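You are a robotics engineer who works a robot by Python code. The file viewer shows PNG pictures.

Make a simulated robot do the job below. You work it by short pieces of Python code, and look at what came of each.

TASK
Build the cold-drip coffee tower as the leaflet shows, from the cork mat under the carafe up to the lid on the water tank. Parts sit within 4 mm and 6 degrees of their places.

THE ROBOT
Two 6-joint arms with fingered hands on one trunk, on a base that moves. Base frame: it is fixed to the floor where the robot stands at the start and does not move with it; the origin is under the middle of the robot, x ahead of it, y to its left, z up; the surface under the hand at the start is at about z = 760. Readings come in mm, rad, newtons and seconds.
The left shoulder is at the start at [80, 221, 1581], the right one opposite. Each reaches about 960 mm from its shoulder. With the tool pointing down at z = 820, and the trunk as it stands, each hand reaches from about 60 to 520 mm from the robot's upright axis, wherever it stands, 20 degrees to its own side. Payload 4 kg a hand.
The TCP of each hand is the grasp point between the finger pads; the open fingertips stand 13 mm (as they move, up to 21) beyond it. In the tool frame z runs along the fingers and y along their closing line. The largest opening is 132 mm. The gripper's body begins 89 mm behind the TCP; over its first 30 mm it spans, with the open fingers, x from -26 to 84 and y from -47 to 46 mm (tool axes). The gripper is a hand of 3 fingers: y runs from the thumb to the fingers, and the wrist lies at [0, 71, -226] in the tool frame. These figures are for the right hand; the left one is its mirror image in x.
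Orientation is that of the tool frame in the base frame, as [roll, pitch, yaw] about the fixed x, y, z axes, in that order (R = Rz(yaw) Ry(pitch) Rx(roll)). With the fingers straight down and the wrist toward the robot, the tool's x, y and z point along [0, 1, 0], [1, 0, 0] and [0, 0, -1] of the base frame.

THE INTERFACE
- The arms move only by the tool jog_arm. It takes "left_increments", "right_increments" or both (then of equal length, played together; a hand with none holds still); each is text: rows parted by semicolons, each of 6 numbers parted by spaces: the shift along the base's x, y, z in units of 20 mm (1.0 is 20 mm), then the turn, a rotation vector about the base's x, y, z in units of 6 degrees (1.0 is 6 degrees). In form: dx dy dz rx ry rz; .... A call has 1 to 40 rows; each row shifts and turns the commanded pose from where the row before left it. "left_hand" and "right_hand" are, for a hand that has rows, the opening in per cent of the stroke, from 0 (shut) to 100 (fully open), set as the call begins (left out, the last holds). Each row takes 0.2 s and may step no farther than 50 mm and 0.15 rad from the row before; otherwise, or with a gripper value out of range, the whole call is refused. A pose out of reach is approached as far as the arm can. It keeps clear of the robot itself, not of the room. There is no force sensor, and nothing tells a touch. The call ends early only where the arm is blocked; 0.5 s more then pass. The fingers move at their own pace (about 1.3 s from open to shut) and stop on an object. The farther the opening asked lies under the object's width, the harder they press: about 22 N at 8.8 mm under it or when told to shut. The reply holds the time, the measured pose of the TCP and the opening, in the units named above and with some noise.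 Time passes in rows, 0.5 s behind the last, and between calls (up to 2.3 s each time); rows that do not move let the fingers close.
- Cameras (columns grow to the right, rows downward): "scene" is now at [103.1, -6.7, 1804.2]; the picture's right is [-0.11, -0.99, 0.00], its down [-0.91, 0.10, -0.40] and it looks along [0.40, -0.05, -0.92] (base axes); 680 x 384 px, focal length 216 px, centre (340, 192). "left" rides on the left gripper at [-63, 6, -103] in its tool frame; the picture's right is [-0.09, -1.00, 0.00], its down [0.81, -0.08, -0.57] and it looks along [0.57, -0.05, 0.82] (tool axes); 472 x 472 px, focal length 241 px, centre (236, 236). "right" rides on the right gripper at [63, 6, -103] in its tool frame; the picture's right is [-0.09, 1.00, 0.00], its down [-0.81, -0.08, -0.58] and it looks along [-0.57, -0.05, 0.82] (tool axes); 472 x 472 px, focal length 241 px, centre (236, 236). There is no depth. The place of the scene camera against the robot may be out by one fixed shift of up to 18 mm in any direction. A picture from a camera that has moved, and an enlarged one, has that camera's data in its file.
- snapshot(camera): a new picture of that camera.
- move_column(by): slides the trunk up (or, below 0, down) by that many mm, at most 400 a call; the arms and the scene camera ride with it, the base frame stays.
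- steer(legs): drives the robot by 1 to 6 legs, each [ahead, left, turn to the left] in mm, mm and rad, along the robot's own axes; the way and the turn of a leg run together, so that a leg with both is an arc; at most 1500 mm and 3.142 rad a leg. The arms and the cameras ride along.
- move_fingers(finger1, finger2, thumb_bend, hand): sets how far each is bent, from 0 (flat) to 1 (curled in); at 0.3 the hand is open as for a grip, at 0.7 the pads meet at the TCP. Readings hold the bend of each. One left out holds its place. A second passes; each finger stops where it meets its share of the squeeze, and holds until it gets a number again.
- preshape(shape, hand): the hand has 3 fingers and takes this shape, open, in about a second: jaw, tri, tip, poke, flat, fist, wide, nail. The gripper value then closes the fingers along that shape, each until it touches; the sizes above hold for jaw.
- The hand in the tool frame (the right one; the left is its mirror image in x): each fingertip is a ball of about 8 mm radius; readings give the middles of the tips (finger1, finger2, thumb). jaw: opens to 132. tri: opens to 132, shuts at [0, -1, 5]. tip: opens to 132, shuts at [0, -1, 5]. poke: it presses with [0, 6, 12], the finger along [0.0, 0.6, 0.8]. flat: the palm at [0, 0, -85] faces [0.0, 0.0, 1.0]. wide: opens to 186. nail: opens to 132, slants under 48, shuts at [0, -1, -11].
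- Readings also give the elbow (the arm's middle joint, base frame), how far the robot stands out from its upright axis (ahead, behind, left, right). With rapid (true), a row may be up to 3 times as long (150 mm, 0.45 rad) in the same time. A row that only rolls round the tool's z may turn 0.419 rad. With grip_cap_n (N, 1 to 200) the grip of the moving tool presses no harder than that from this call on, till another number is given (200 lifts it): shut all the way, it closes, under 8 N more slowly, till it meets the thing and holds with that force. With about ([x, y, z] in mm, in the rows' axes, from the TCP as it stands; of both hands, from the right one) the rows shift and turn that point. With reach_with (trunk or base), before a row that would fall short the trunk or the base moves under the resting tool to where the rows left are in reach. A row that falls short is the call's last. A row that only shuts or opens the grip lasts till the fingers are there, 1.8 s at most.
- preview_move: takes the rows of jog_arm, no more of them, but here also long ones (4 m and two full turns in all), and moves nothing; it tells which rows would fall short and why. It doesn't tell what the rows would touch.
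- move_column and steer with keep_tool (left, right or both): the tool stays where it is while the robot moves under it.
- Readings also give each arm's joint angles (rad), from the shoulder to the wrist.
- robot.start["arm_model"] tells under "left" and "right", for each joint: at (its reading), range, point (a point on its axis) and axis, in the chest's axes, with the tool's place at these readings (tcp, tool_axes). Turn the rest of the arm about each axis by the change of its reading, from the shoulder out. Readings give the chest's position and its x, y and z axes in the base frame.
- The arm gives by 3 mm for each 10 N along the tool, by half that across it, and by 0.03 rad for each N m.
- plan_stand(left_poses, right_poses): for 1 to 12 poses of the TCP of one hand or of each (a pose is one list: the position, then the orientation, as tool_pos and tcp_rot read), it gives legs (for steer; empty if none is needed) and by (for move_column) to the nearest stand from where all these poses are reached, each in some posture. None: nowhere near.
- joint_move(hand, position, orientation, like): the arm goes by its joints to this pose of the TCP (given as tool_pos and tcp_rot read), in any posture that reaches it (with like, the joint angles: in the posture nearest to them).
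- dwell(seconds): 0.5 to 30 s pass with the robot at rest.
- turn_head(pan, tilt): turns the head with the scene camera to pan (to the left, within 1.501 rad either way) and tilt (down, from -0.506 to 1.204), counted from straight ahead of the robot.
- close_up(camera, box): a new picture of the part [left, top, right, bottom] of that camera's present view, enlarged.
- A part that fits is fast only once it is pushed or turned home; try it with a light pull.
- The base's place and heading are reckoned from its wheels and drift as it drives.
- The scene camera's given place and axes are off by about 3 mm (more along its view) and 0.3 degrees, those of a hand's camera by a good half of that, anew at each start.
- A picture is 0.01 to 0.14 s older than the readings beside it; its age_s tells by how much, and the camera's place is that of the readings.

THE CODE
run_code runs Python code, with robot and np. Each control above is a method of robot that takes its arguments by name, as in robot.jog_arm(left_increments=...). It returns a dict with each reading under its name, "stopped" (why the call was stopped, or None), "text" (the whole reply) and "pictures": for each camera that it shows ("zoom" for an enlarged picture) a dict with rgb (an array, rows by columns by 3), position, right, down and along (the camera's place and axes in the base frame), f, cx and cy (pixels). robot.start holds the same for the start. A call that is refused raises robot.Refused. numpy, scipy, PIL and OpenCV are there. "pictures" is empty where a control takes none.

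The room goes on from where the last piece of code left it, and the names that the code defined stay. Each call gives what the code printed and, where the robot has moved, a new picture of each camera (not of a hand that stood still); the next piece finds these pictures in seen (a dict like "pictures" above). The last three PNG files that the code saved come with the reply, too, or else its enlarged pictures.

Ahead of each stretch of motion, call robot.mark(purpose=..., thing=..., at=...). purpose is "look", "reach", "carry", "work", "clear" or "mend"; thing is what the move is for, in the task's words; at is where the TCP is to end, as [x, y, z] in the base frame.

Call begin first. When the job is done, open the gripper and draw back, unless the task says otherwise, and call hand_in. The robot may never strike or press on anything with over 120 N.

Request:
begin()

```text
The code runs in /workdir/runs/start0.
time: 0.0
left_tool_pos: [599.5, 323.7, 970.8]
left_tcp_rot: [-3.141, 0.001, 1.571]
left_width: 131.8
left_shape: jaw
left_bend: [0.3, 0.3, 0.3]
left_fingertips: [[-11.7, 74.2, 4.4], [11.9, 74.0, 5.3], [0.5, -75.2, 3.9]]
left_joint angles: [0.175, 0.705, 0.0, 0.62, -0.124, -2.009, -0.187]
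left_elbow: [350.3, 270.3, 1320.3]
right_tool_pos: [661.8, -168.6, 1047.2]
right_tcp_rot: [-3.141, 0.001, 1.573]
right_width: 132.0
right_shape: jaw
right_bend: [0.3, 0.3, 0.3]
right_fingertips: [[12.3, 74.3, 5.0], [-11.5, 74.2, 5.3], [0.0, -75.2, 4.2]]
right_joint angles: [-0.079, 0.949, 0.0, 0.379, 0.056, -2.021, 0.086]
right_elbow: [406.5, -194.6, 1391.9]
trunk travel left (down, up): [-834.0, 6.0]
robot x, y, heading: [-2.9, -1.1, -0.004]
stands out: [790.0, 290.0, 370.0, 297.0]
chest position: [7.2, -0.2, 1580.6]
chest axes: [[1.0, 0.0, -0.0039], [0.0, 1.0, -0.0004], [0.0039, 0.0004, 1.0]]
head pan, tilt: [-0.113, 1.154]
at 0 s; pictures: scene, right, left
```

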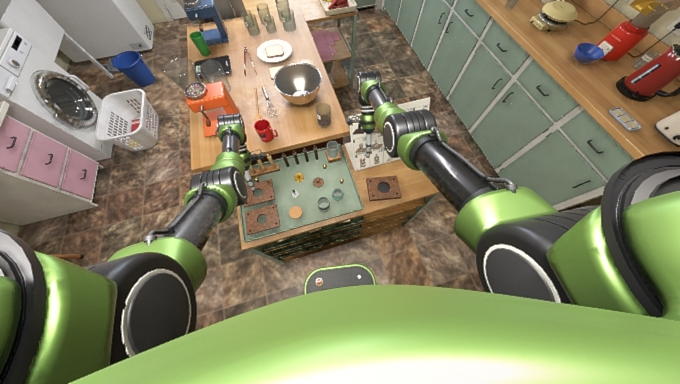

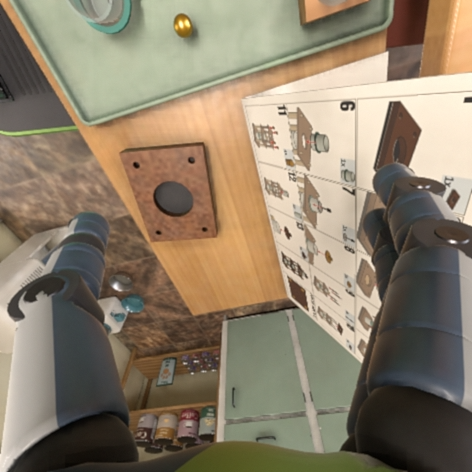

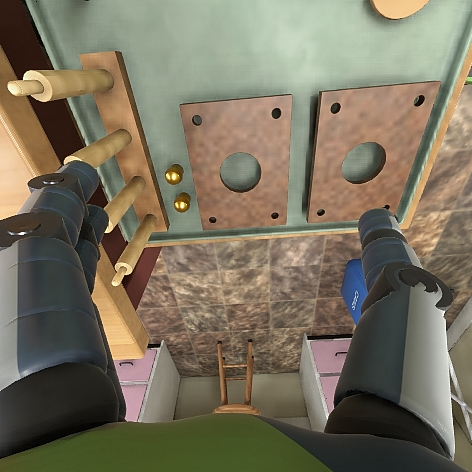

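```python
from PIL import Image
import json
def save(p,name,s=1):
    im=Image.fromarray(np.asarray(p['rgb']).astype('uint8'))
    if s!=1: im=im.resize((int(im.width*s),int(im.height*s)),Image.LANCZOS)
    im.save(name)
print(robot.start.keys())
print({k:v for k,v in robot.start['pictures']['scene'].items() if k!='rgb'})
print(robot.start['arm_model'])
r=robot.close_up(camera='scene',box=[230,130,370,250]); z1=r['pictures']['zoom']; save(z1,'a.png'); print(z1['rgb'].shape,{k:v for k,v in z1.items() if k!='rgb'})
r=robot.close_up(camera='scene',box=[330,90,450,210]); z2=r['pictures']['zoom']; save(z2,'b.png')
r=robot.close_up(camera='right',box=[236,70,472,370]); z3=r['pictures']['zoom']; save(z3,'c.png')
```

```text
dict_keys(['stopped', 'text', 'time', 'left_tool_pos', 'left_tcp_rot', 'left_width', 'left_shape', 'left_bend', 'left_fingertips', 'left_joint angles', 'left_elbow', 'right_tool_pos', 'right_tcp_rot', 'right_width', 'right_shape', 'right_bend', 'right_fingertips', 'right_joint angles', 'right_elbow', 'trunk travel left (down, up)', 'robot x, y, heading', 'stands out', 'chest position', 'chest axes', 'head pan, tilt', 'pictures', 'arm_model'])
{'position': array([ 103.1,   -6.7, 1804.2]), 'right': array([-1.124e-01, -9.937e-01,  9.000e-04]), 'down': array([-0.9101,  0.1026, -0.4015]), 'along': array([ 0.3988, -0.0459, -0.9159]), 'f': 216.5, 'cx': 340.0, 'cy': 192.0, 'age_s': 0.028}
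{'left': {'at': [0.17453, 0.70424, 0.0, 0.61872, -0.12305, -2.00835, -0.18675], 'range': [[-1.8675, 1.8675], [-1.15192, 2.16421], [0.0, 0.0], [0.03491, 2.56563], [-2.86234, 2.86234], [-2.00713, 2.00713], [-3.00197, 3.00197]], 'point': [[73.5, 220.1, 104.1], [73.9, 220.1, 0.5], [146.0, 232.8, -84.9], [342.5, 267.4, -259.6], [438.1, 284.3, -322.9], [660.4, 323.4, -379.0], [615.7, 323.4, -432.9]], 'axis': [[-0.0039, -0.0004, 1.0], [0.1736, -0.9848, 0.0002], [0.0, 0.0, 0.0], [0.1736, -0.9848, 0.0002], [-0.9557, -0.1684, 0.2414], [0.1431, -0.9825, -0.1189], [0.6379, -0.0003, 0.7701]], 'slides': [False, False, False, False, False, False, False], 'tcp': [591.1, 323.5, -605.1], 'tool_axes': [[-0.0001, 1.0, 0.0005], [1.0, 0.0001, 0.0064], [0.0064, 0.0005, -1.0]]}, 'right': {'at': [-0.07924, 0.94876, 0.0, 0.37891, 0.05637, -2.02144, 0.08535], 'range': [[-1.8675, 1.8675], [-1.15192, 2.16421], [0.0, 0.0], [0.03491, 2.56563], [-2.86234, 2.86234], [-2.00713, 2.00713], [-3.00197, 3.00197]], 'point': [[73.5, -221.6, 103.9], [73.9, -221.5, 0.3], [165.3, -214.3, -64.9], [400.5, -195.6, -186.1], [497.5, -187.8, -248.9], [722.7, -169.9, -304.0], [678.0, -169.9, -357.9]], 'axis': [[0.0039, 0.0004, -1.0], [0.0792, -0.9969, -0.0001], [0.0, 0.0, 0.0], [0.0792, -0.9969, -0.0001], [0.9684, 0.077, -0.2371], [0.0658, -0.9963, -0.0548], [-0.6382, 0.0002, -0.7698]], 'slides': [False, False, False, False, False, False, False], 'tcp': [653.3, -169.9, -530.1], 'tool_axes': [[-0.0001, 1.0, 0.0004], [1.0, 0.0001, 0.0059], [0.0059, 0.0004, -1.0]]}}
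(384, 680, 3) {'position': array([ 103.1,   -6.7, 1804.2]), 'right': array([-1.124e-01, -9.937e-01,  9.000e-04]), 'down': array([-0.9101,  0.1026, -0.4015]), 'along': array([ 0.3988, -0.0459, -0.9159]), 'f': 692.8, 'cx': 468.0, 'cy': 198.4, 'age_s': 0.028}
at 0 s; pictures: a.png, b.png, c.png
```

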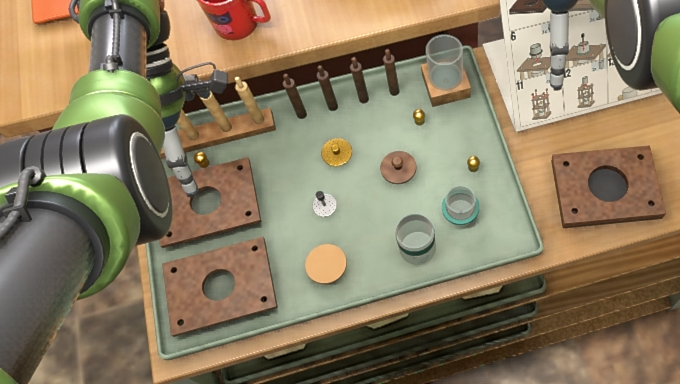

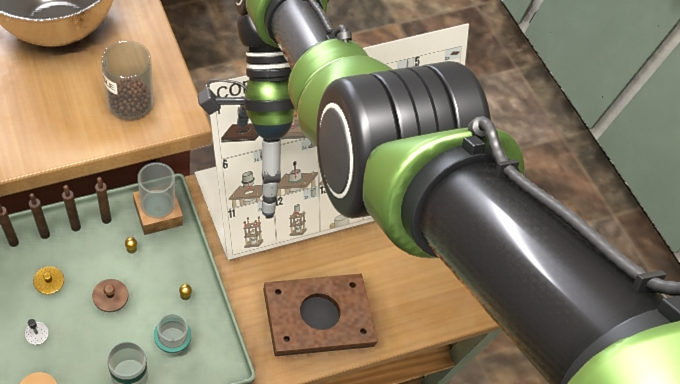

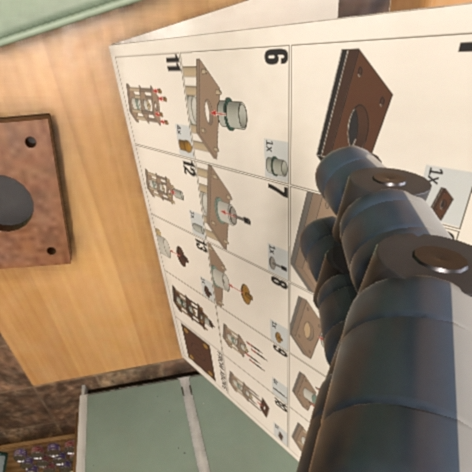

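```python
from scipy.spatial.transform import Rotation as Rot
np.set_printoptions(precision=1,suppress=True)
def ray(p,u,v):
    d=p['along']+p['right']*(u-p['cx'])/p['f']+p['down']*(v-p['cy'])/p['f']
    return np.array(p['position'],float),d/np.linalg.norm(d)
def onz(p,u,v,z):
    o,d=ray(p,u,v); return o+d*(z-o[2])/d[2]
def proj(p,X):
    q=np.array(X,float)-p['position']; a=q@p['along']
    return np.array([p['cx']+p['f']*(q@p['right'])/a,p['cy']+p['f']*(q@p['down'])/a])
def tri(*obs):
    A=np.zeros((3,3));b=np.zeros(3);R=[]
    for p,u,v in obs:
        o,d=ray(p,u,v);M=np.eye(3)-np.outer(d,d);A+=M;b+=M@o;R.append((o,M))
    X=np.linalg.solve(A,b)
    return X,[round(float(np.linalg.norm(M@(X-o))),1) for o,M in R]
S0=robot.start['pictures']
for n,(u,v) in dict(base=(608,184),cork=(325,263),plate1=(219,284),plate2=(205,201),cup=(415,240),cup2=(461,208),filter=(324,204),gold=(336,153),lid=(398,167),glass=(446,82),leafL=(517,130),trayFR=(541,252),trayFL=(160,357),post=(300,116),post4=(395,94)).items():
    print(n,onz(z1,u,v,765))
print(tri((S0['right'],173,198),(z1,608,184)))
print(tri((S0['right'],242,99),(z1,517,130)))
print(tri((S0['left'],363,162),(z1,219,284)))
print(tri((S0['left'],240,172),(z1,205,201)))
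for k in S0: print(k,{a:b for a,b in S0[k].items() if a!='rgb'})
r=robot.close_up(camera='scene',box=[345,90,435,170]); z2=r['pictures']['zoom']; save(z2,'a.png',1.5)
r=robot.close_up(camera='right',box=[240,85,390,235]); z3=r['pictures']['zoom']; im=Image.fromarray(z3['rgb']).rotate(90).resize((944,944),Image.LANCZOS); im.save('b.png')
r=robot.close_up(camera='right',box=[250,200,400,350]); z3=r['pictures']['zoom']; im=Image.fromarray(z3['rgb']).rotate(90).resize((944,944),Image.LANCZOS); im.save('c.png')
```

```text
base [ 555.5 -291.7  765. ]
cork [470.5 177.2 765. ]
plate1 [454.7 341.8 765. ]
plate2 [599.1 368.9 765. ]
cup [493.   33.4 765. ]
cup2 [539.9 -45.5 765. ]
filter [572.  175.8 765. ]
gold [663.5 153.  765. ]
lid [625.6  51.  765. ]
glass [783.2 -45.4 765. ]
leafL [ 673.2 -156.5  765. ]
trayFR [ 450.5 -163.3  765. ]
trayFL [350.9 425.5 765. ]
post [742.5 212.1 765. ]
post4 [768.5  46.  765. ]
(array([ 545.6, -280.6,  782.2]), [6.4, 6.4])
(array([ 670.6, -148.7,  770.3]), [7.1, 7.1])
(array([446.2, 336. , 790.2]), [2.5, 2.5])
(array([589. , 363.2, 786.9]), [2.0, 2.0])
scene {'position': array([ 103.1,   -6.7, 1804.2]), 'right': array([-0.1, -1. ,  0. ]), 'down': array([-0.9,  0.1, -0.4]), 'along': array([ 0.4, -0. , -0.9]), 'f': 216.5, 'cx': 340.0, 'cy': 192.0, 'age_s': 0.028}
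right {'position': array([ 666.8, -104.8, 1148.2]), 'right': array([ 1. , -0.1, -0. ]), 'down': array([-0.1, -0.8,  0.6]), 'along': array([-0.1, -0.6, -0.8]), 'f': 241.2, 'cx': 236.0, 'cy': 236.0, 'age_s': 0.046}
left {'position': array([ 604.1,  260.7, 1073.5]), 'right': array([-1. , -0.1,  0. ]), 'down': array([-0.1,  0.8,  0.6]), 'along': array([-0.1,  0.6, -0.8]), 'f': 241.2, 'cx': 236.0, 'cy': 236.0, 'age_s': 0.028}
at 0 s; pictures: a.png, b.png, c.png
```

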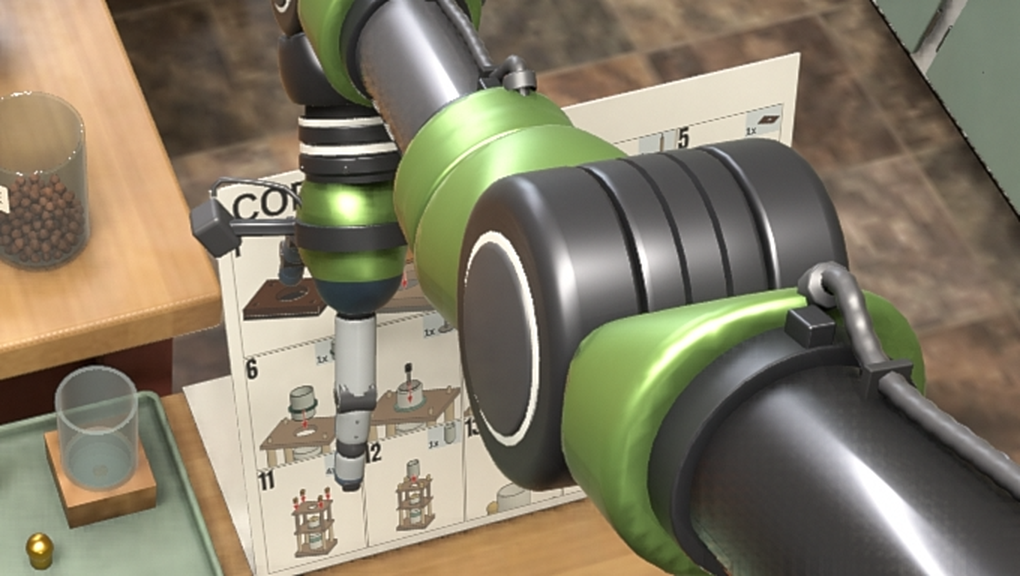

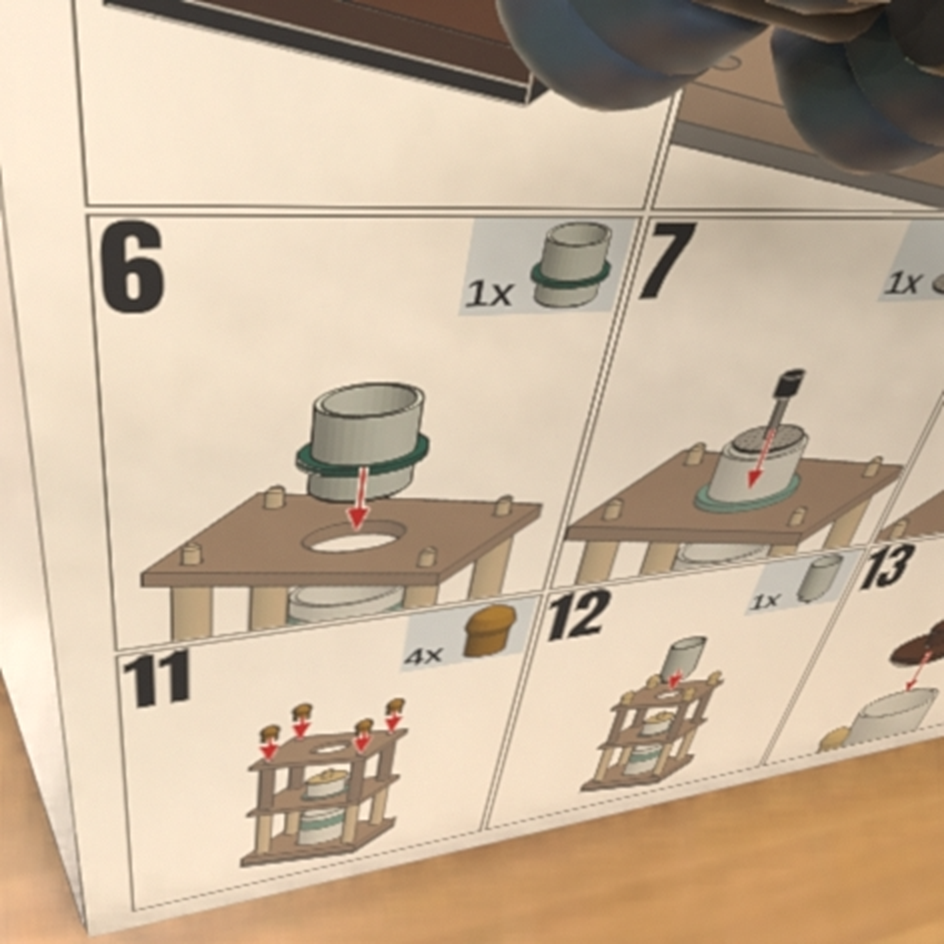

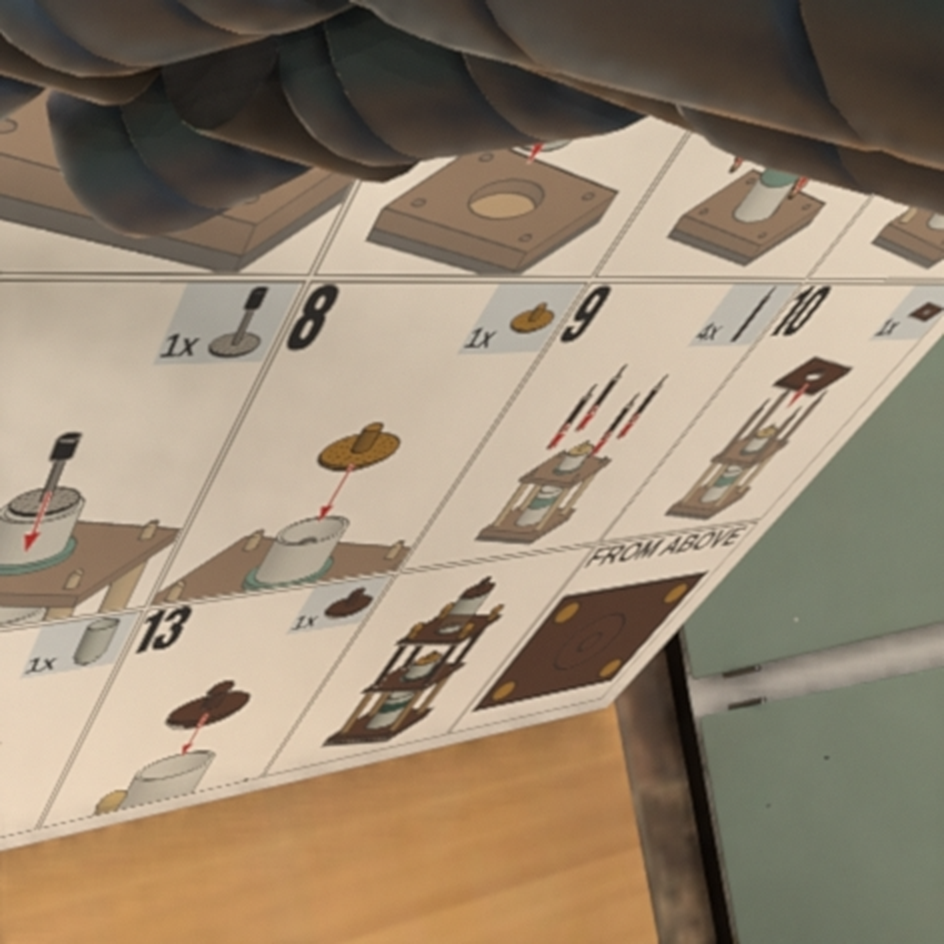

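```python
R0=S0['right'];L0=S0['left']
print('leaf',tri((R0,348,105),(z2,252/1.5,370/1.5)),tri((R0,282,110),(z2,267/1.5,480/1.5)),tri((R0,468,100),(z2,239/1.5,247/1.5)))
print(onz(z2,215/1.5,185/1.5,1070),onz(z2,800/1.5,53/1.5,1070))
for uv in [(242,250),(360,217),(438,193)]: print('edge',onz(S0['scene'],*uv,760))
for uv in [(267,262),(400,226),(340,264)]: print('floor',onz(S0['scene'],*uv,0),onz(S0['scene'],*uv,300))
print(onz(R0,128,152,785),onz(R0,204,143,785),onz(R0,217,235,785),onz(R0,152,240,785))
AM=robot.start['arm_model']
def fk(h,q):
    m=AM[h];R=np.eye(3);t=np.zeros(3);pts=[]
    for i in range(7):
        a=np.array(m['axis'][i],float);p=np.array(m['point'][i],float)
        pts.append(R@p+t)
        if np.linalg.norm(a)<.5: continue
        Ri=Rot.from_rotvec(a/np.linalg.norm(a)*(q[i]-m['at'][i])).as_matrix()
        t=t+R@(p-Ri@p);R=R@Ri
    return R@np.array(m['tcp'])+t,R@np.array(m['tool_axes']).T,pts
print(fk('right',AM['right']['at']))
r=robot.close_up(camera='scene',box=[230,200,440,310]); save(r['pictures']['zoom'],'a.png',1.5)
r=robot.close_up(camera='scene',box=[250,135,363,199]); zA=r['pictures']['zoom'];save(zA,'b.png',2)
r=robot.close_up(camera='scene',box=[240,175,353,239]); zB=r['pictures']['zoom'];save(zB,'c.png',2)
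```

```text
leaf (array([ 763.2, -148. ,  905.5]), [6.1, 6.1]) (array([ 715.3, -156.5,  837.7]), [6.1, 6.1]) (array([ 881.2, -156. ,  892.5]), [6.2, 6.2])
[ 780.9 -123.8 1070. ] [ 847.  -507.8 1070. ]
edge [313.1 433.3 760. ]
edge [ 410.6 -143.3  760. ]
edge [ 494.3 -570.4  760. ]
floor [348.8 549.3   0. ] [307.9 456.8 300. ]
floor [ 517.4 -569.3    0. ] [ 448.5 -475.7  300. ]
floor [268.4 -27.    0. ] [240.9 -23.6 300. ]
[ 497.7 -192.8  785. ] [ 611.8 -190.5  785. ] [ 608.2 -353.2  785. ] [ 486.1 -353.3  785. ]
(array([ 653.3, -169.9, -530.1]), array([[-0.,  1.,  0.],
       [ 1.,  0.,  0.],
       [ 0.,  0., -1.]]), [array([  73.5, -221.6,  103.9]), array([  73.9, -221.5,    0.3]), array([ 165.3, -214.3,  -64.9]), array([ 400.5, -195.6, -186.1]), array([ 497.5, -187.8, -248.9]), array([ 722.7, -169.9, -304. ]), array([ 678. , -169.9, -357.9])])
at 0 s; pictures: a.png, b.png, c.png
```

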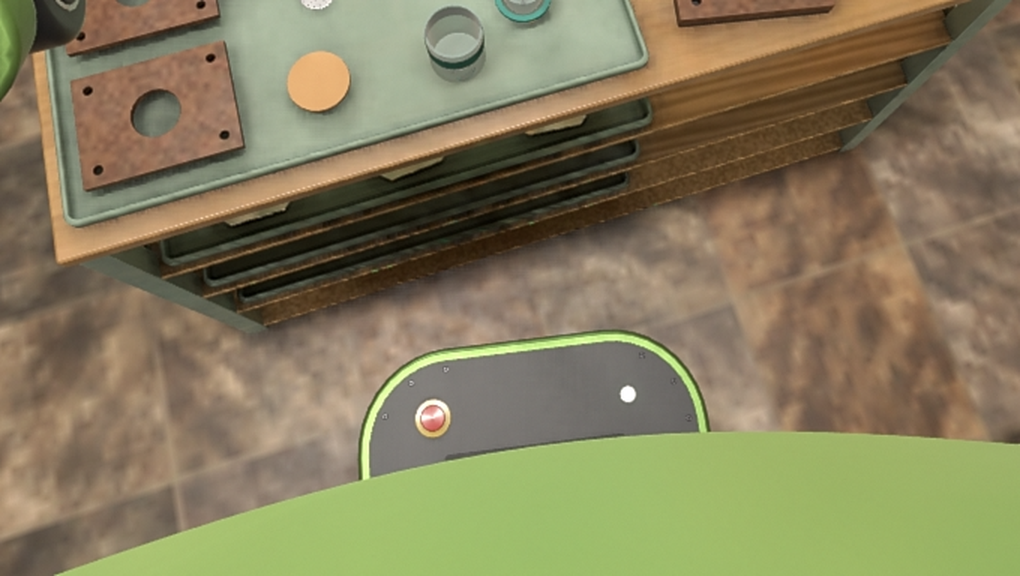

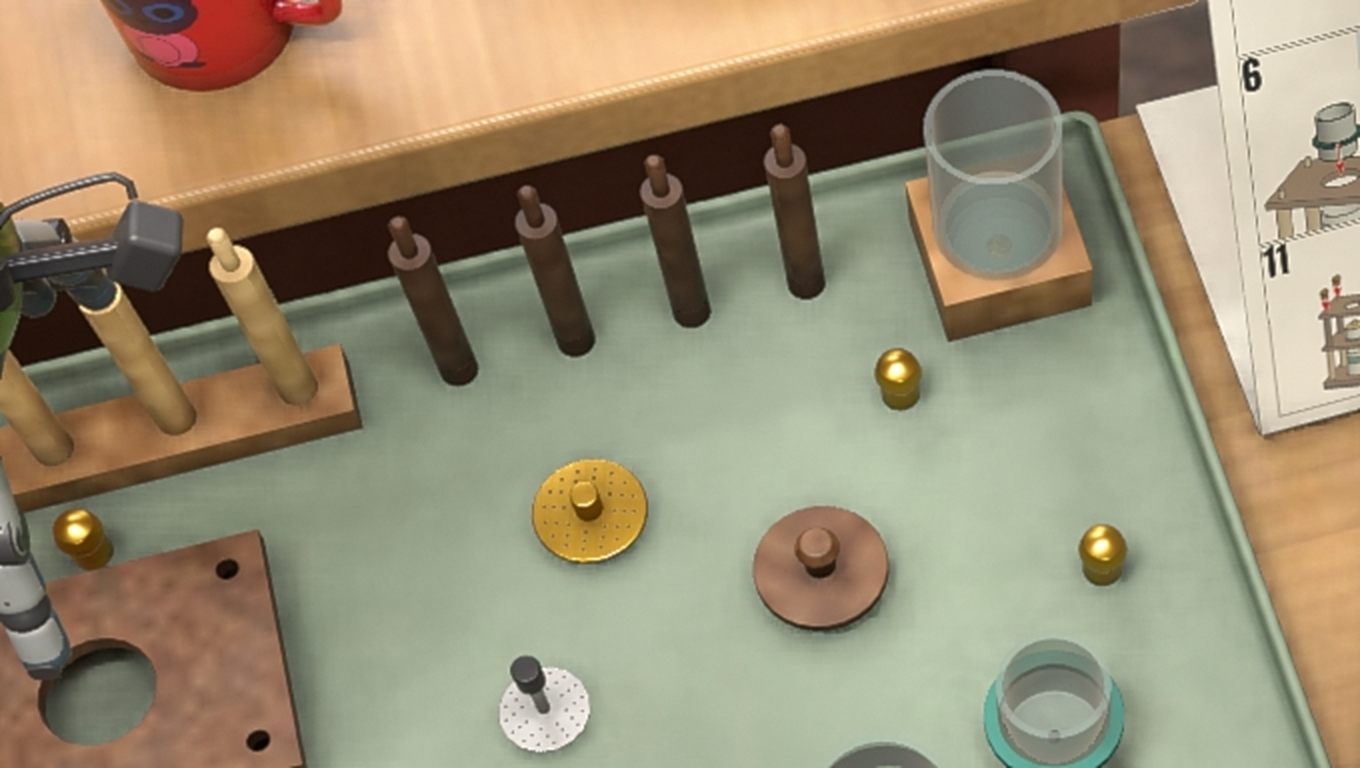

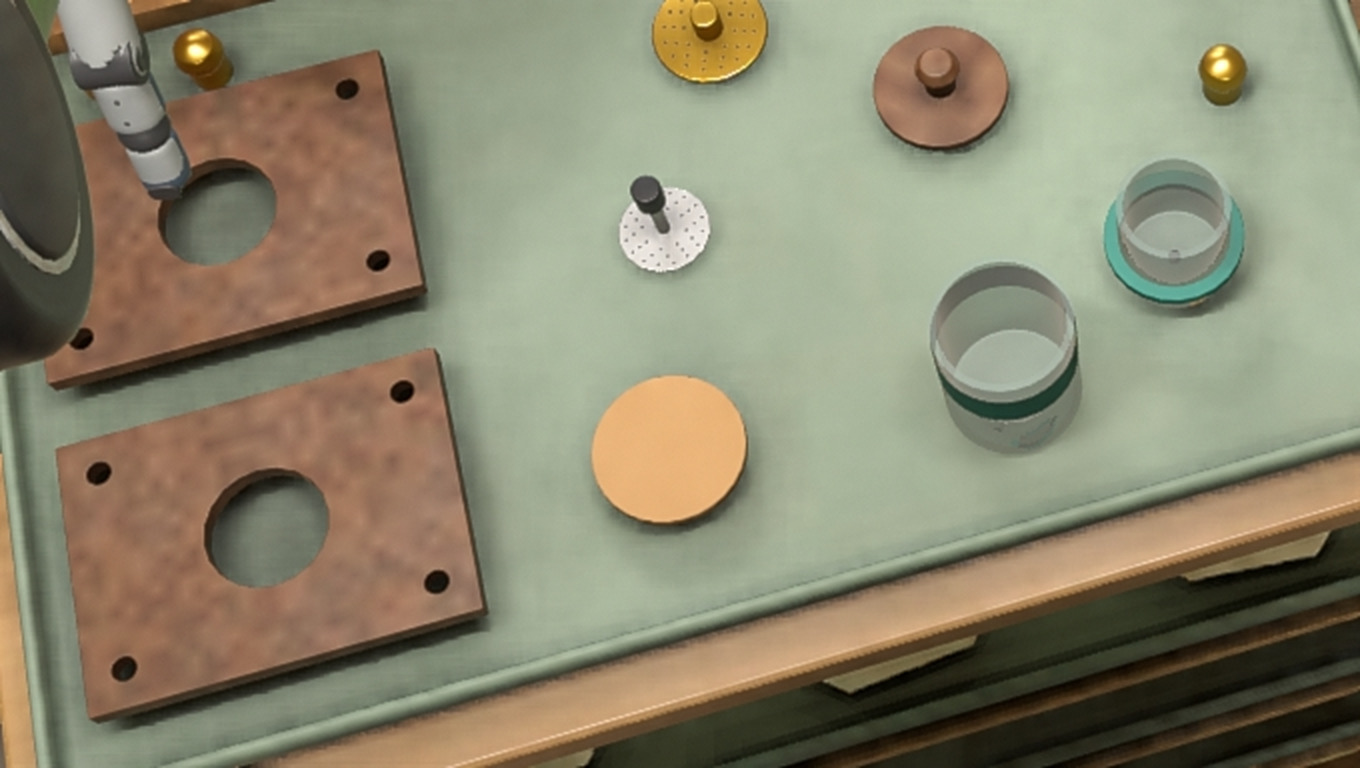

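```python
def zoom(cam,box,name=None,s=2):
    p=robot.close_up(camera=cam,box=[float(b) for b in box])['pictures']['zoom']
    if name: save(p,name,s)
    return p
lA=zoom('left',[0,30,236,266],'a.png')
lB=zoom('left',[170,20,450,300],'b.png')
rA=zoom('right',[100,120,240,260],'c.png')
```

```text
at 0 s; pictures: a.png, b.png, c.png
```

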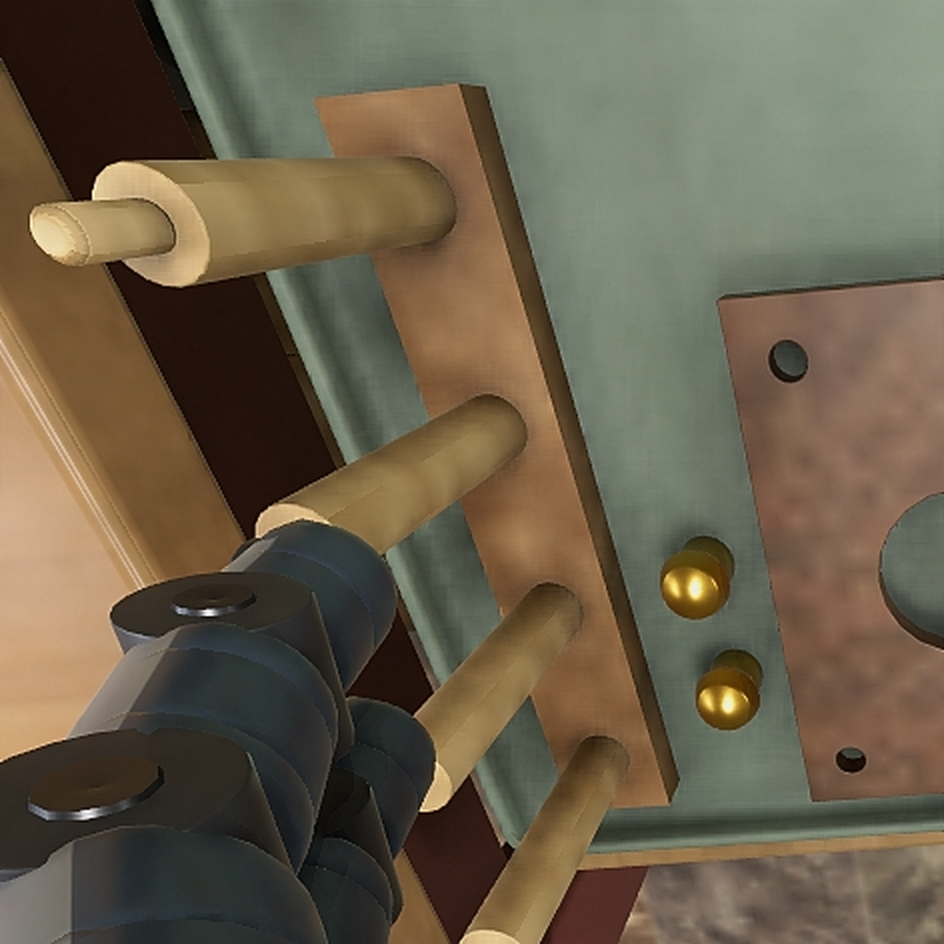

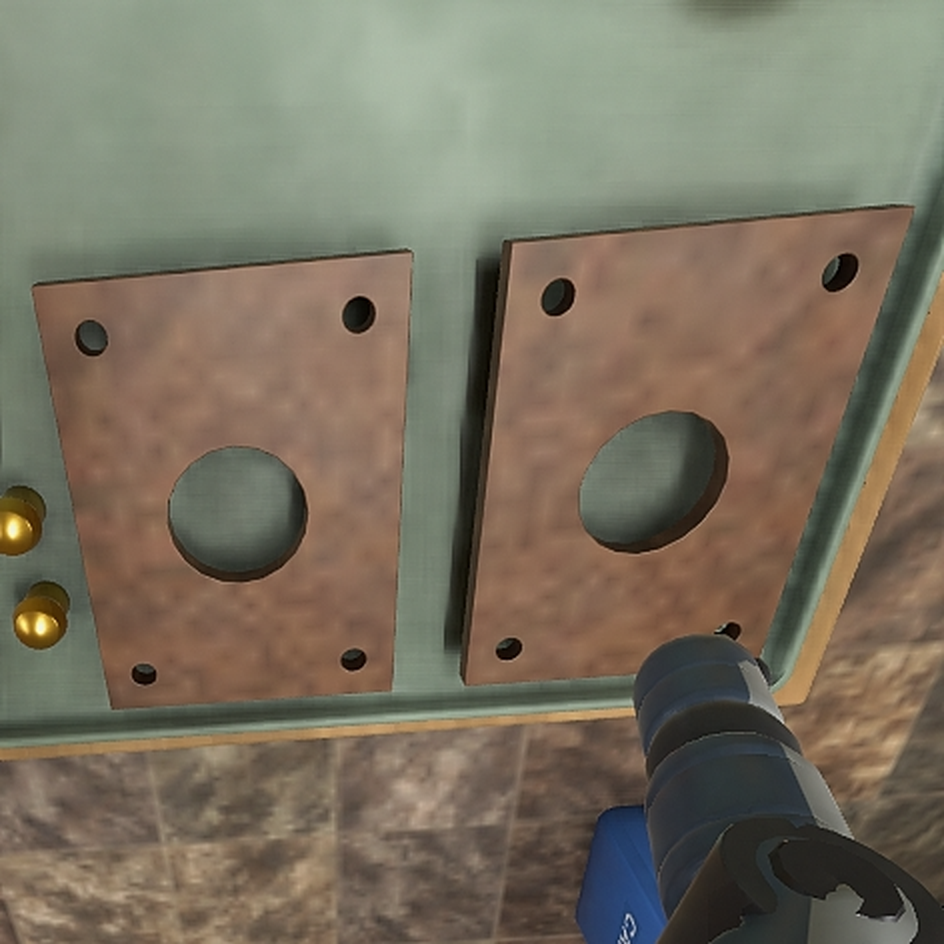

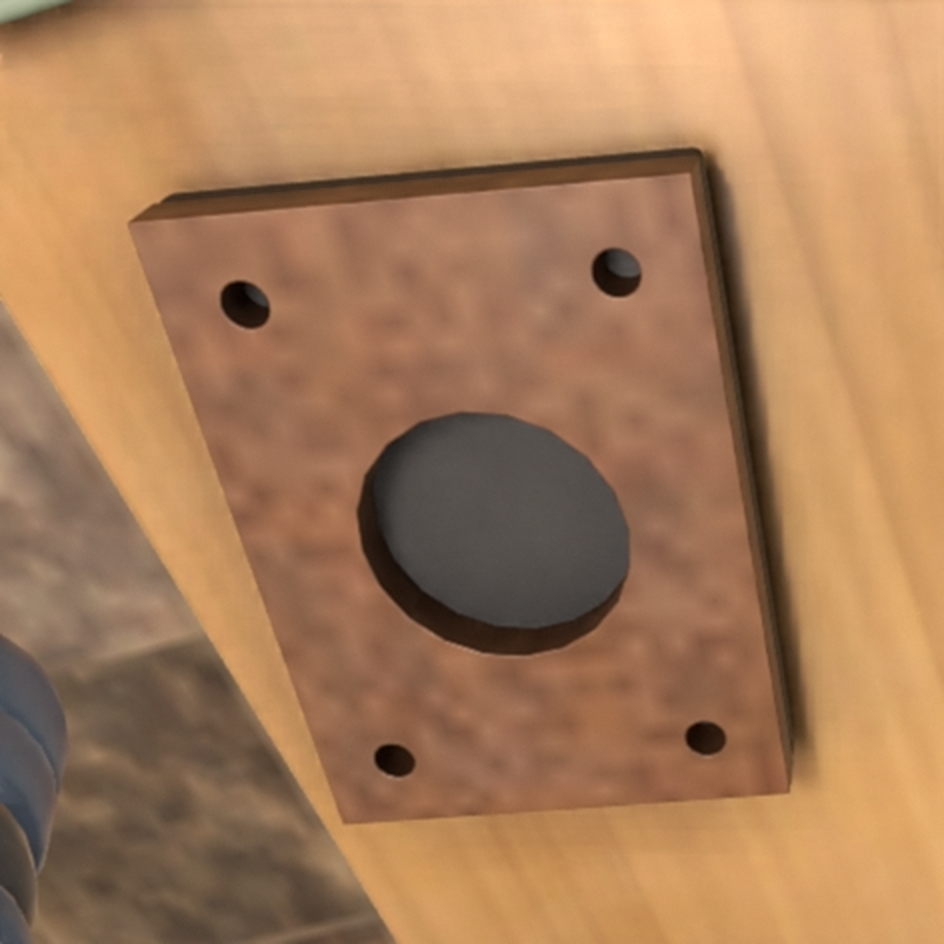

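```python
import cv2
from scipy.ndimage import map_coordinates, gaussian_filter
from scipy.optimize import least_squares
def projN(p,X):
    q=np.atleast_2d(X)-p['position']; a=q@p['along']
    return np.stack([p['cx']+p['f']*(q@p['right'])/a,p['cy']+p['f']*(q@p['down'])/a],1)
def circ(c,r,a=None,R=None):
    if a is None: a=np.linspace(0,2*np.pi,72,endpoint=False)
    P=np.stack([r*np.cos(a),r*np.sin(a),0*a],1)
    if R is not None: P=P@R.T
    return P+np.array(c,float)
def draw(p,curves,name,s=2,crop=None):
    im=np.asarray(p['rgb']).astype('uint8')
    im=cv2.resize(im,None,fx=s,fy=s,interpolation=cv2.INTER_CUBIC)
    cols=[(255,0,0),(0,255,0),(0,128,255),(255,255,0),(255,0,255),(0,255,255)]
    for i,c in enumerate(curves):
        for u,v in projN(p,c)*s:
            if 0<=u<im.shape[1] and 0<=v<im.shape[0]: cv2.circle(im,(int(u),int(v)),1,cols[i%6],-1)
    Image.fromarray(im).save(name)
def edgepts(p,uv,nrm,w=4,sig=0.8,pick='max'):
    img=np.asarray(p['rgb']).astype(float)
    img=np.sqrt(img)*16
    img=np.stack([gaussian_filter(img[...,k],sig) for k in range(3)],-1)
    t=np.arange(-w,w+.01,.1);out=[];st=[]
    for (u,v),n in zip(uv,nrm):
        U=u+t*n[0]-.5;V=v+t*n[1]-.5
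        if U.min()<0 or V.min()<0 or U.max()>img.shape[1]-1 or V.max()>img.shape[0]-1: out.append((np.nan,np.nan));st.append(0);continue
        pr=np.stack([map_coordinates(img[...,k],[V,U],order=1) for k in range(3)],1)
        pr=gaussian_filter(pr,(5,0),mode='nearest')
        g=np.linalg.norm(np.gradient(pr,axis=0),axis=1)*10
        i=np.argmax(g);out.append((u+t[i]*n[0],v+t[i]*n[1]));st.append(g[i] if 2<i<len(t)-3 else 0)
    return np.array(out),np.array(st)
def circ_edges(p,c,r,w=4,a=None,R=None):
    if a is None: a=np.linspace(0,2*np.pi,48,endpoint=False)
    uv=projN(p,circ(c,r,a,R));t=projN(p,circ(c,r,a+.01,R))-uv
    n=np.stack([t[:,1],-t[:,0]],1);n/=np.linalg.norm(n,axis=1)[:,None]
    e,s=edgepts(p,uv,n,w)
    return e[s>max(2,0.25*np.median(s))]
def onzN(p,uv,z):
    d=p['along']+np.outer((uv[:,0]-p['cx'])/p['f'],p['right'])+np.outer((uv[:,1]-p['cy'])/p['f'],p['down'])
    return p['position']+d*((z-p['position'][2])/d[:,2])[:,None]
def fitc(p,c,r,w=4,a=None,it=3,fixr=False):
    c=np.array(c,float)
    for k in range(it):
        e=circ_edges(p,c,r,w if k==0 else max(2,w/2),a);P=onzN(p,e,c[2])
        f=least_squares(lambda x:np.hypot(P[:,0]-x[0],P[:,1]-x[1])-(r if fixr else x[2]),[c[0],c[1],r],loss='soft_l1',f_scale=.15)
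        c[:2]=f.x[:2]
        if not fixr: r=f.x[2]
    return c,r,float(np.median(np.abs(f.fun)))
np.set_printoptions(precision=2,suppress=True)
zC=zoom('scene',[330,155,443,219],'a.png')
H={}
for n,p,pts,z in [('rA',rA,[(245,304),(617,272),(705,737),(394,760),(494,533)],780),('lB',lB,[(91,338),(358,314),(353,659),(144,673),(237,513),(557,297),(839,272),(509,648),(653,481)],785),('zB',zB,[(347,89),(378,260),(80,338),(217,212),(402,391),(436,581),(124,668),(98,473),(267,527),(669,448)],785)]:
    for u,v in pts:
        c=onz(p,u/2,v/2,z)
        big=(u,v) in[(494,533),(237,513),(653,481),(217,212),(267,527),(669,448)]
        r=(32 if (u,v) in [(494,533),(669,448)] else 26) if big else 5
        c,r,e=fitc(p,c,r,w=8 if big else 4);H[n,u,v]=(c,r);print(n,u,v,c,round(r,2),round(e,2))
```

```text
rA 245 304 [ 501.4  -214.75  780.  ] 5.42 0.05
rA 617 272 [ 587.74 -215.34  780.  ] 5.53 0.05
rA 705 737 [ 586.69 -342.41  780.  ] 5.29 0.04
rA 394 760 [ 500.56 -341.76  780.  ] 5.24 0.06
rA 494 533 [ 544.11 -278.44  780.  ] 33.58 0.11
lB 91 338 [641.55 312.61 785.  ] 5.38 0.06
lB 358 314 [556.47 297.87 785.  ] 5.26 0.04
lB 353 659 [534.53 423.49 785.  ] 5.13 0.06
lB 144 673 [619.69 438.31 785.  ] 5.14 0.08
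lB 237 513 [588.13 367.9  785.  ] 25.82 0.13
lB 557 297 [494.67 287.04 785.  ] 5.28 0.04
lB 839 272 [409.51 272.2  785.  ] 5.22 0.04
lB 509 648 [472.64 412.7  785.  ] 5.16 0.04
lB 653 481 [441.1  342.41 785.  ] 25.68 0.11
zB 347 89 [643.   306.97 785.  ] 4.76 0.06
zB 378 260 [559.99 292.36 785.  ] 4.62 0.05
zB 80 338 [538.09 414.96 785.  ] 4.4 0.26
zB 217 212 [590.54 361.03 785.  ] 25.05 0.11
zB 402 391 [499.58 281.68 785.  ] 4.65 0.04
zB 436 581 [416.26 266.94 785.  ] 4.76 0.05
zB 124 668 [394.46 390.03 785.  ] 4.82 0.06
zB 98 473 [477.82 404.71 785.  ] 4.7 0.05
zB 267 527 [446.89 335.65 785.  ] 25.12 0.09
zB 669 448 [462.52 172.45 785.  ] 31.56 0.08
at 0 s; pictures: a.png
```

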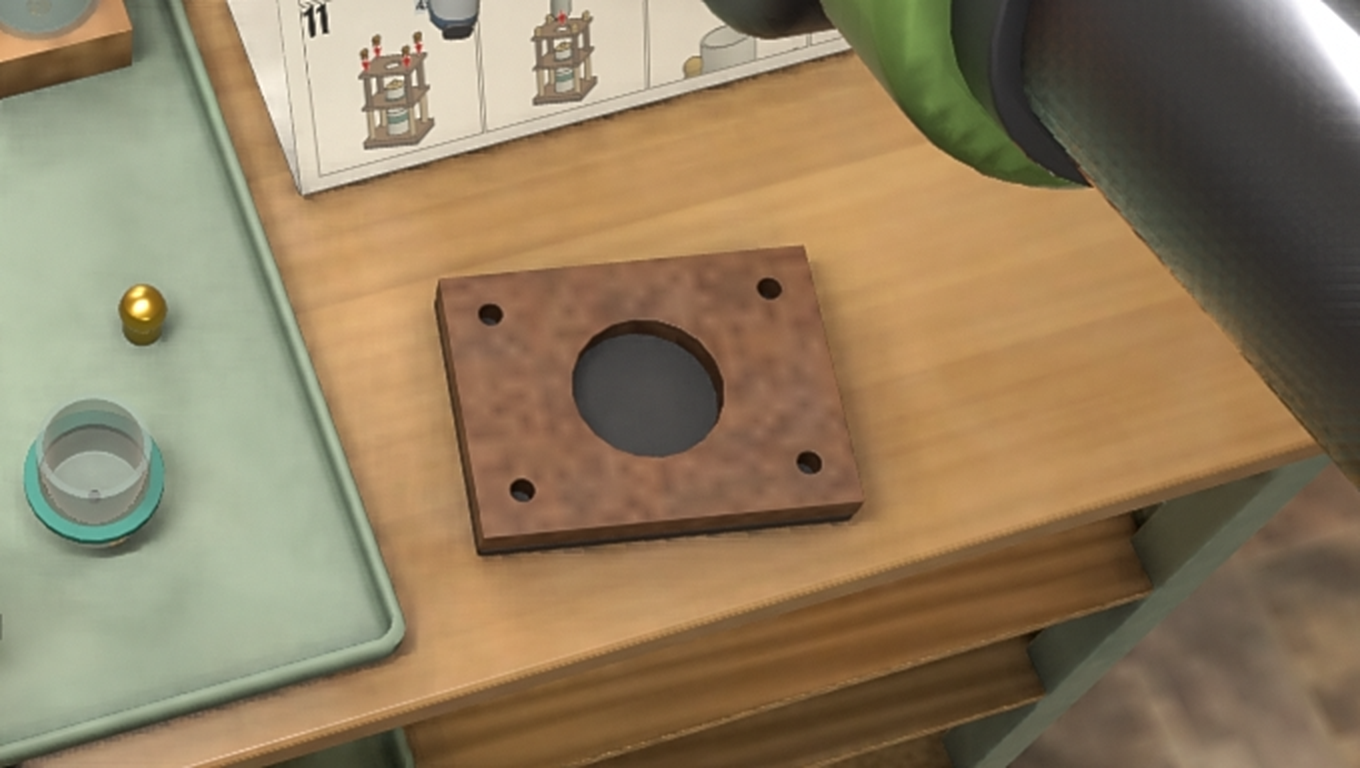

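```python
def Rdown(psi,tilt=None):
    a=np.radians(psi);y=np.array([np.cos(a),np.sin(a),0]);z=np.array([0,0,-1.]);x=np.cross(y,z)
    return np.stack([x,y,z],1)
def rotax(a,t): return Rot.from_rotvec(np.array(a)/np.linalg.norm(a)*t).as_matrix()
def wrap(a): return (a+np.pi)%(2*np.pi)-np.pi
def sub1(a,u,v):
    u=u-a*(a@u);v=v-a*(a@v);return np.arctan2(a@np.cross(u,v),u@v)
KM={}
for h in AM:
    m=AM[h];ax=[np.array(a,float)/(np.linalg.norm(a) or 1) for a in m['axis']];pt=[np.array(p,float) for p in m['point']]
    R0_=np.array(m['tool_axes']).T;KM[h]=dict(ax=ax,pt=pt,R0=R0_,w=R0_.T@(pt[5]-np.array(m['tcp'])),at=np.array(m['at']),rg=np.array(m['range']))
def ik(h,P,R):
    # chest frame; returns list of (q,margin,reach)
    K=KM[h];ax=K['ax'];pt=K['pt'];W=P+R@K['w'];sol=[]
    d0=sub1(ax[0],pt[5]-pt[1],W-pt[1]);R1=rotax(ax[0],d0)
    Wl=R1.T@(W-pt[1]);u=pt[3]-pt[1];f=pt[5]-pt[3];L1=np.linalg.norm(u);L2=np.linalg.norm(f);D=np.linalg.norm(Wl)
    c=(D*D-L1*L1-L2*L2)/(2*L1*L2)
    if abs(c)>1: return []
    d3=np.arccos(c)-sub1(ax[3],u,f);R3=rotax(ax[3],d3)
    d1=sub1(ax[1],u+R3@f,Wl);Ra=R1@rotax(ax[1],d1)@R3
    M=Ra.T@R@K['R0'].T;t=M@ax[6]
    a4,a5,a6=ax[4],ax[5],ax[6]
    th0=sub1(a5,a4,a6)
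    for sg in(1,-1):
        d5=sg*np.arccos(np.clip(t@a4,-1,1))-th0
        d4=sub1(a4,rotax(a5,d5)@a6,t)
        N=(rotax(a4,d4)@rotax(a5,d5)).T@M
        v=np.cross(a6,[.3,.5,.1]);d6=sub1(a6,v,N@v)
        q=wrap(K['at']+np.array([d0,d1,0,d3,d4,d5,d6]))
        mg=np.minimum(q-K['rg'][:,0],K['rg'][:,1]-q);mg[2]=9
        sol.append((q,mg.min(),D))
    return sol
def ikw(h,P,R,stand):
    x,y,th,zc=stand;Rz=rotax([0,0,1],th)
    o=np.array([x,y,zc])+Rz@np.array([10,0,0])
    return ik(h,Rz.T@(np.array(P,float)-o),Rz.T@R)
print(ikw('right',[661.8,-168.6,1047.2],Rdown(0),(-2.9,0,0,1580.6)))
def feas(h,P,stand,mm=.1):
    s=''
    for psi in range(-180,180,10):
        so=[q for q in ikw(h,P,Rdown(psi),stand) if q[1]>mm and q[2]<705]
        s+=('.' if not so else 'B' if len(so)==2 else ('n' if so[0][0][5]<0 else 'p'))+(' ' if psi%90==80 else '')
    return s
T=dict(cork=(465,178,778),carafe=(480,40,840),chamber=(530,-40,820),filt=(565,180,820),gold=(655,158,790),lid=(617,55,790),tank=(760,-38,860),dp1=(735,215,860),dp4=(762,50,860),lp1=(720,275,890),lp4=(690,440,890),pl1=(441,340,785),pl2=(588,366,785),k1=(705,15,785),k3=(665,400,785),b0=(544,-278,795),bFR=(587,-342,900),bNL=(501,-215,900),b1=(544,-278,950),bFRt=(587,-342,1080),b2=(544,-278,1150))
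for stand in[(60,-60,np.radians(0),1400),(70,-100,np.radians(10),1400),(70,-100,np.radians(10),1550)]:
    print(stand);print(' '*8+'-180      -90       0         90')
    for n,P in T.items(): print(f'{n:8s}'+feas('left',P,stand)+'  |  '+feas('right',P,stand))
```

```text
[]
(60, -60, np.float64(0.0), 1400)
        -180      -90       0         90
cork    ..nBBBBBB BB....... ........B BBBBBBBBn   |  BBBBn..nB BBBBBBB.. ......... .....BBBB 
carafe  nBBBBBBB. ......... .......BB BBBBBnn..   |  BBnn..nnB BBBBBB... ......... ....BBBBB 
chamber BBBBBBBB. ......... .....BBBB BBBBnn..n   |  Bnn..nBBB BBBBB.... ......... ..BBBBBBB 
filt    ..nBBBBBB BB....... ......... BBBBBBBnn   |  BBBn..nnB BBBB..... ......... .......BB 
gold    .nnBBBBBB BBBB..... ......BBB BBBBBBBnn   |  ......... ......... ......... ......... 
lid     nnBBBBBBB BB....... .....BBBB BBBBBBn..   |  BBn..nBBB BBBBB.... ......... ....BBBBB 
tank    nBBBBB... ......... ......... BBBBBnn..   |  nn..nBBBB ......... ......... ......BBB 
dp1     ..nnBBBBB BBBB..... .......BB BBBBBBBnn   |  ......... ......... ......... ......... 
dp4     .nBBBBBB. ......... ......... BBBBBBn..   |  ......... ......... ......... ......... 
lp1     ...nnBBBB BBBB..... ........B BBBBBBBBn   |  ......... ......... ......... ......... 
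lp4     nn..nnBBB BBBBBB... ......... .BBBBBBBB   |  ......... ......... ......... ......... 
pl1     Bnn..nBBB BBBBB.... ......... ..BBBBBBB   |  ......... ......... ......... ......... 
pl2     nn..nnBBB BBBBBB... ......... BBBBBBBBB   |  ......... ......... ......... ......... 
k1      nBBBBBBB. ......... ........B BBBBBBn..   |  Bn..nBBB. ......... ......... ........B 
k3      Bn..nBBBB BBBB..... ......... ..BBBBBBB   |  ......... ......... ......... ......... 
b0      BBBB..... ......... .....BBBB BBnn..nBB   |  .nnBBBBBB BB....... ........B BBBBBBBnn 
bFR     BBB...... ......... .......BB BBnn..nBB   |  .nnBBBBB. ......... ......... BBBBBBnn. 
bNL     BBBBB.... ......... ....BBBBB BBnn..nnB   |  ...nBBBBB B........ ......... ..BBBBBBn 
b1      BBBBB.... ......... ....BBBBB BBn...nnB   |  ..nBBBBB. ......... ......... ..BBBBBn. 
bFRt    BBBBB.... ......... ....BBBBB BBn...nnB   |  ..nB..... ......... ......... .....Bn.. 
b2      B........ ......... ........B BBn....nB   |  ......... ......... ......... ......... 
(70, -100, np.float64(0.17453292519943295), 1400)
        -180      -90       0         90
cork    ..nnBBBBB BBB...... ......... BBBBBBBBn   |  BBBBnn.nn BBBBBBBBB ......... ....BBBBB 
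carafe  nnBBBBBBB ......... ........B BBBBBnn..   |  BBBn...nB BBBBBB... ......... .....BBBB 
chamber nBBBBBBBB ......... ......BBB BBBBBn..n   |  BBn..nnBB BBBBBB... ......... ...BBBBBB 
filt    ..nnBBBBB BBB...... ......... BBBBBBBnn   |  BBBnn..nB BBBBB.... ......... ......BBB 
gold    ..nBBBBBB BBBBB.... ......BBB BBBBBBBnn   |  ...n..n.. ......... ......... ......... 
lid     .nBBBBBBB BBB...... .....BBBB BBBBBBnn.   |  BBnn.nnBB BBBBBBB.. ......... ..BBBBBBB 
tank    nnBBB.... ......... ......... ..BBBBn..   |  nn..nnBBB BBB...... ......... ...BBBBBB 
dp1     ..nnBBBBB B........ ......... .BBBBBBBn   |  ......... ......... ......... ......... 
dp4     .nBBBBB.. ......... ......... ..BBBBnn.   |  Bnn..nBBB ......... ......... .......BB 
lp1     n..nnBBBB BBB...... ......... BBBBBBBBn   |  ......... ......... ......... ......... 
lp4     Bn..nnBBB BB....... ......... ....BBBBB   |  ......... ......... ......... ......... 
pl1     Bnn..nBBB BBBBBp... ......... ..BBBBBBB   |  ......... ......... ......... ......... 
pl2     Bn..nnBBB BBBBBBBB. .......BB BBBBBBBBB   |  ......... ......... ......... ......... 
k1      nnBBBBB.. ......... ......... .BBBBBnn.   |  Bnn..nBBB BB....... ......... .....BBBB 
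k3      Bn..nBBBB B........ ......... ......BBB   |  ......... ......... ......... ......... 
b0      BBBBB.... ......... .....BBBB BBBn..nnB   |  ..nBBBBBB BB....... ......... BBBBBBBnn 
bFR     BBB...... ......... .......BB BBnn..nnB   |  .nnBBBBB. ......... ......... .BBBBBnn. 
bNL     BBBBBB... ......... .....BBBB BBnn..nnB   |  n..nnBBBB B........ ......... ...BBBBBn 
b1      BBBBBB... ......... ....BBBBB BBnn..nnB   |  ..nnBBBB. ......... ......... ...BBBBnn 
bFRt    BBBBB.... ......... .....BBBB BBnn..nnB   |  ......... ......... ......... ......... 
b2      BB....... ......... ......... BBn....nB   |  ......... ......... ......... ......... 
(70, -100, np.float64(0.17453292519943295), 1550)
        -180      -90       0         90
cork    n.nBBBBBB BBBBBBnnn nnnnnBBBB BBBBBBBBB   |  ......... ......... ......... ......... 
carafe  nBBBBBBBB BBBB..... ...BBBBBB BBBBBBn..   |  BBBBn.nBB BBBBBBBBB BBn.....n BBBBBBBBB 
chamber BBBBBBBBB BB....... ....BBBBB BBBBBBn.n   |  BBBn.nBBB BBBBBBBBB n......nB BBBBBBBBB 
filt    ..nBBBBBB BBBB..... .......BB BBBBBBBBn   |  ......... ......... ......... ......... 
gold    ......... ......... ......... .........   |  ......... ......... ......... ......... 
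lid     nBBB..... ......... ......... ....BBBn.   |  ......... ......... ......... ......... 
tank    ......... ......... ......... .........   |  ......... ......... ......... ......... 
dp1     ......... ......... ......... .........   |  ......... ......... ......... ......... 
dp4     ......... ......... ......... .........   |  ......... ......... ......... ......... 
lp1     n........ ......... ......... .........   |  ......... ......... ......... ......... 
lp4     ......... ......... ......... .........   |  ......... ......... ......... ......... 
pl1     BBn.nBBBB BBBBBBBBB n.....nnB BBBBBBBBB   |  ......... ......... ......... ......... 
pl2     ......... ......... ......... .........   |  ......... ......... ......... ......... 
k1      ......... ......... ......... .........   |  ......... ......... ......... ......... 
k3      ......... ......... ......... .........   |  ......... ......... ......... ......... 
b0      ......... ......... ......... .........   |  .nBBBBBBB BBBBBBnnn nnnnnBBBB BBBBBBBBn 
bFR     ......... ......... ......... .........   |  .nBBBBBBB BBB...... ......BBB BBBBBBBn. 
bNL     BBBBBBBBB ......... ..BBBBBBB BBBn..nnB   |  n..nBBBBB BBBB..... ......... BBBBBBBBB 
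b1      BBBBB.... ......... .....BBBB BBBn..nnB   |  ..nBBBBBB BB....... ......... BBBBBBBnn 
bFRt    BBBB..... ......... ......BBB BBnn..nnB   |  .nnBBBBB. ......... ......... .BBBBBnn. 
b2      BBBBB.... ......... .....BBBB BBnn...nB   |  ..nnBBB.. ......... ......... ....BBBn.
at 0 s; pictures: none, as the robot has not moved
```

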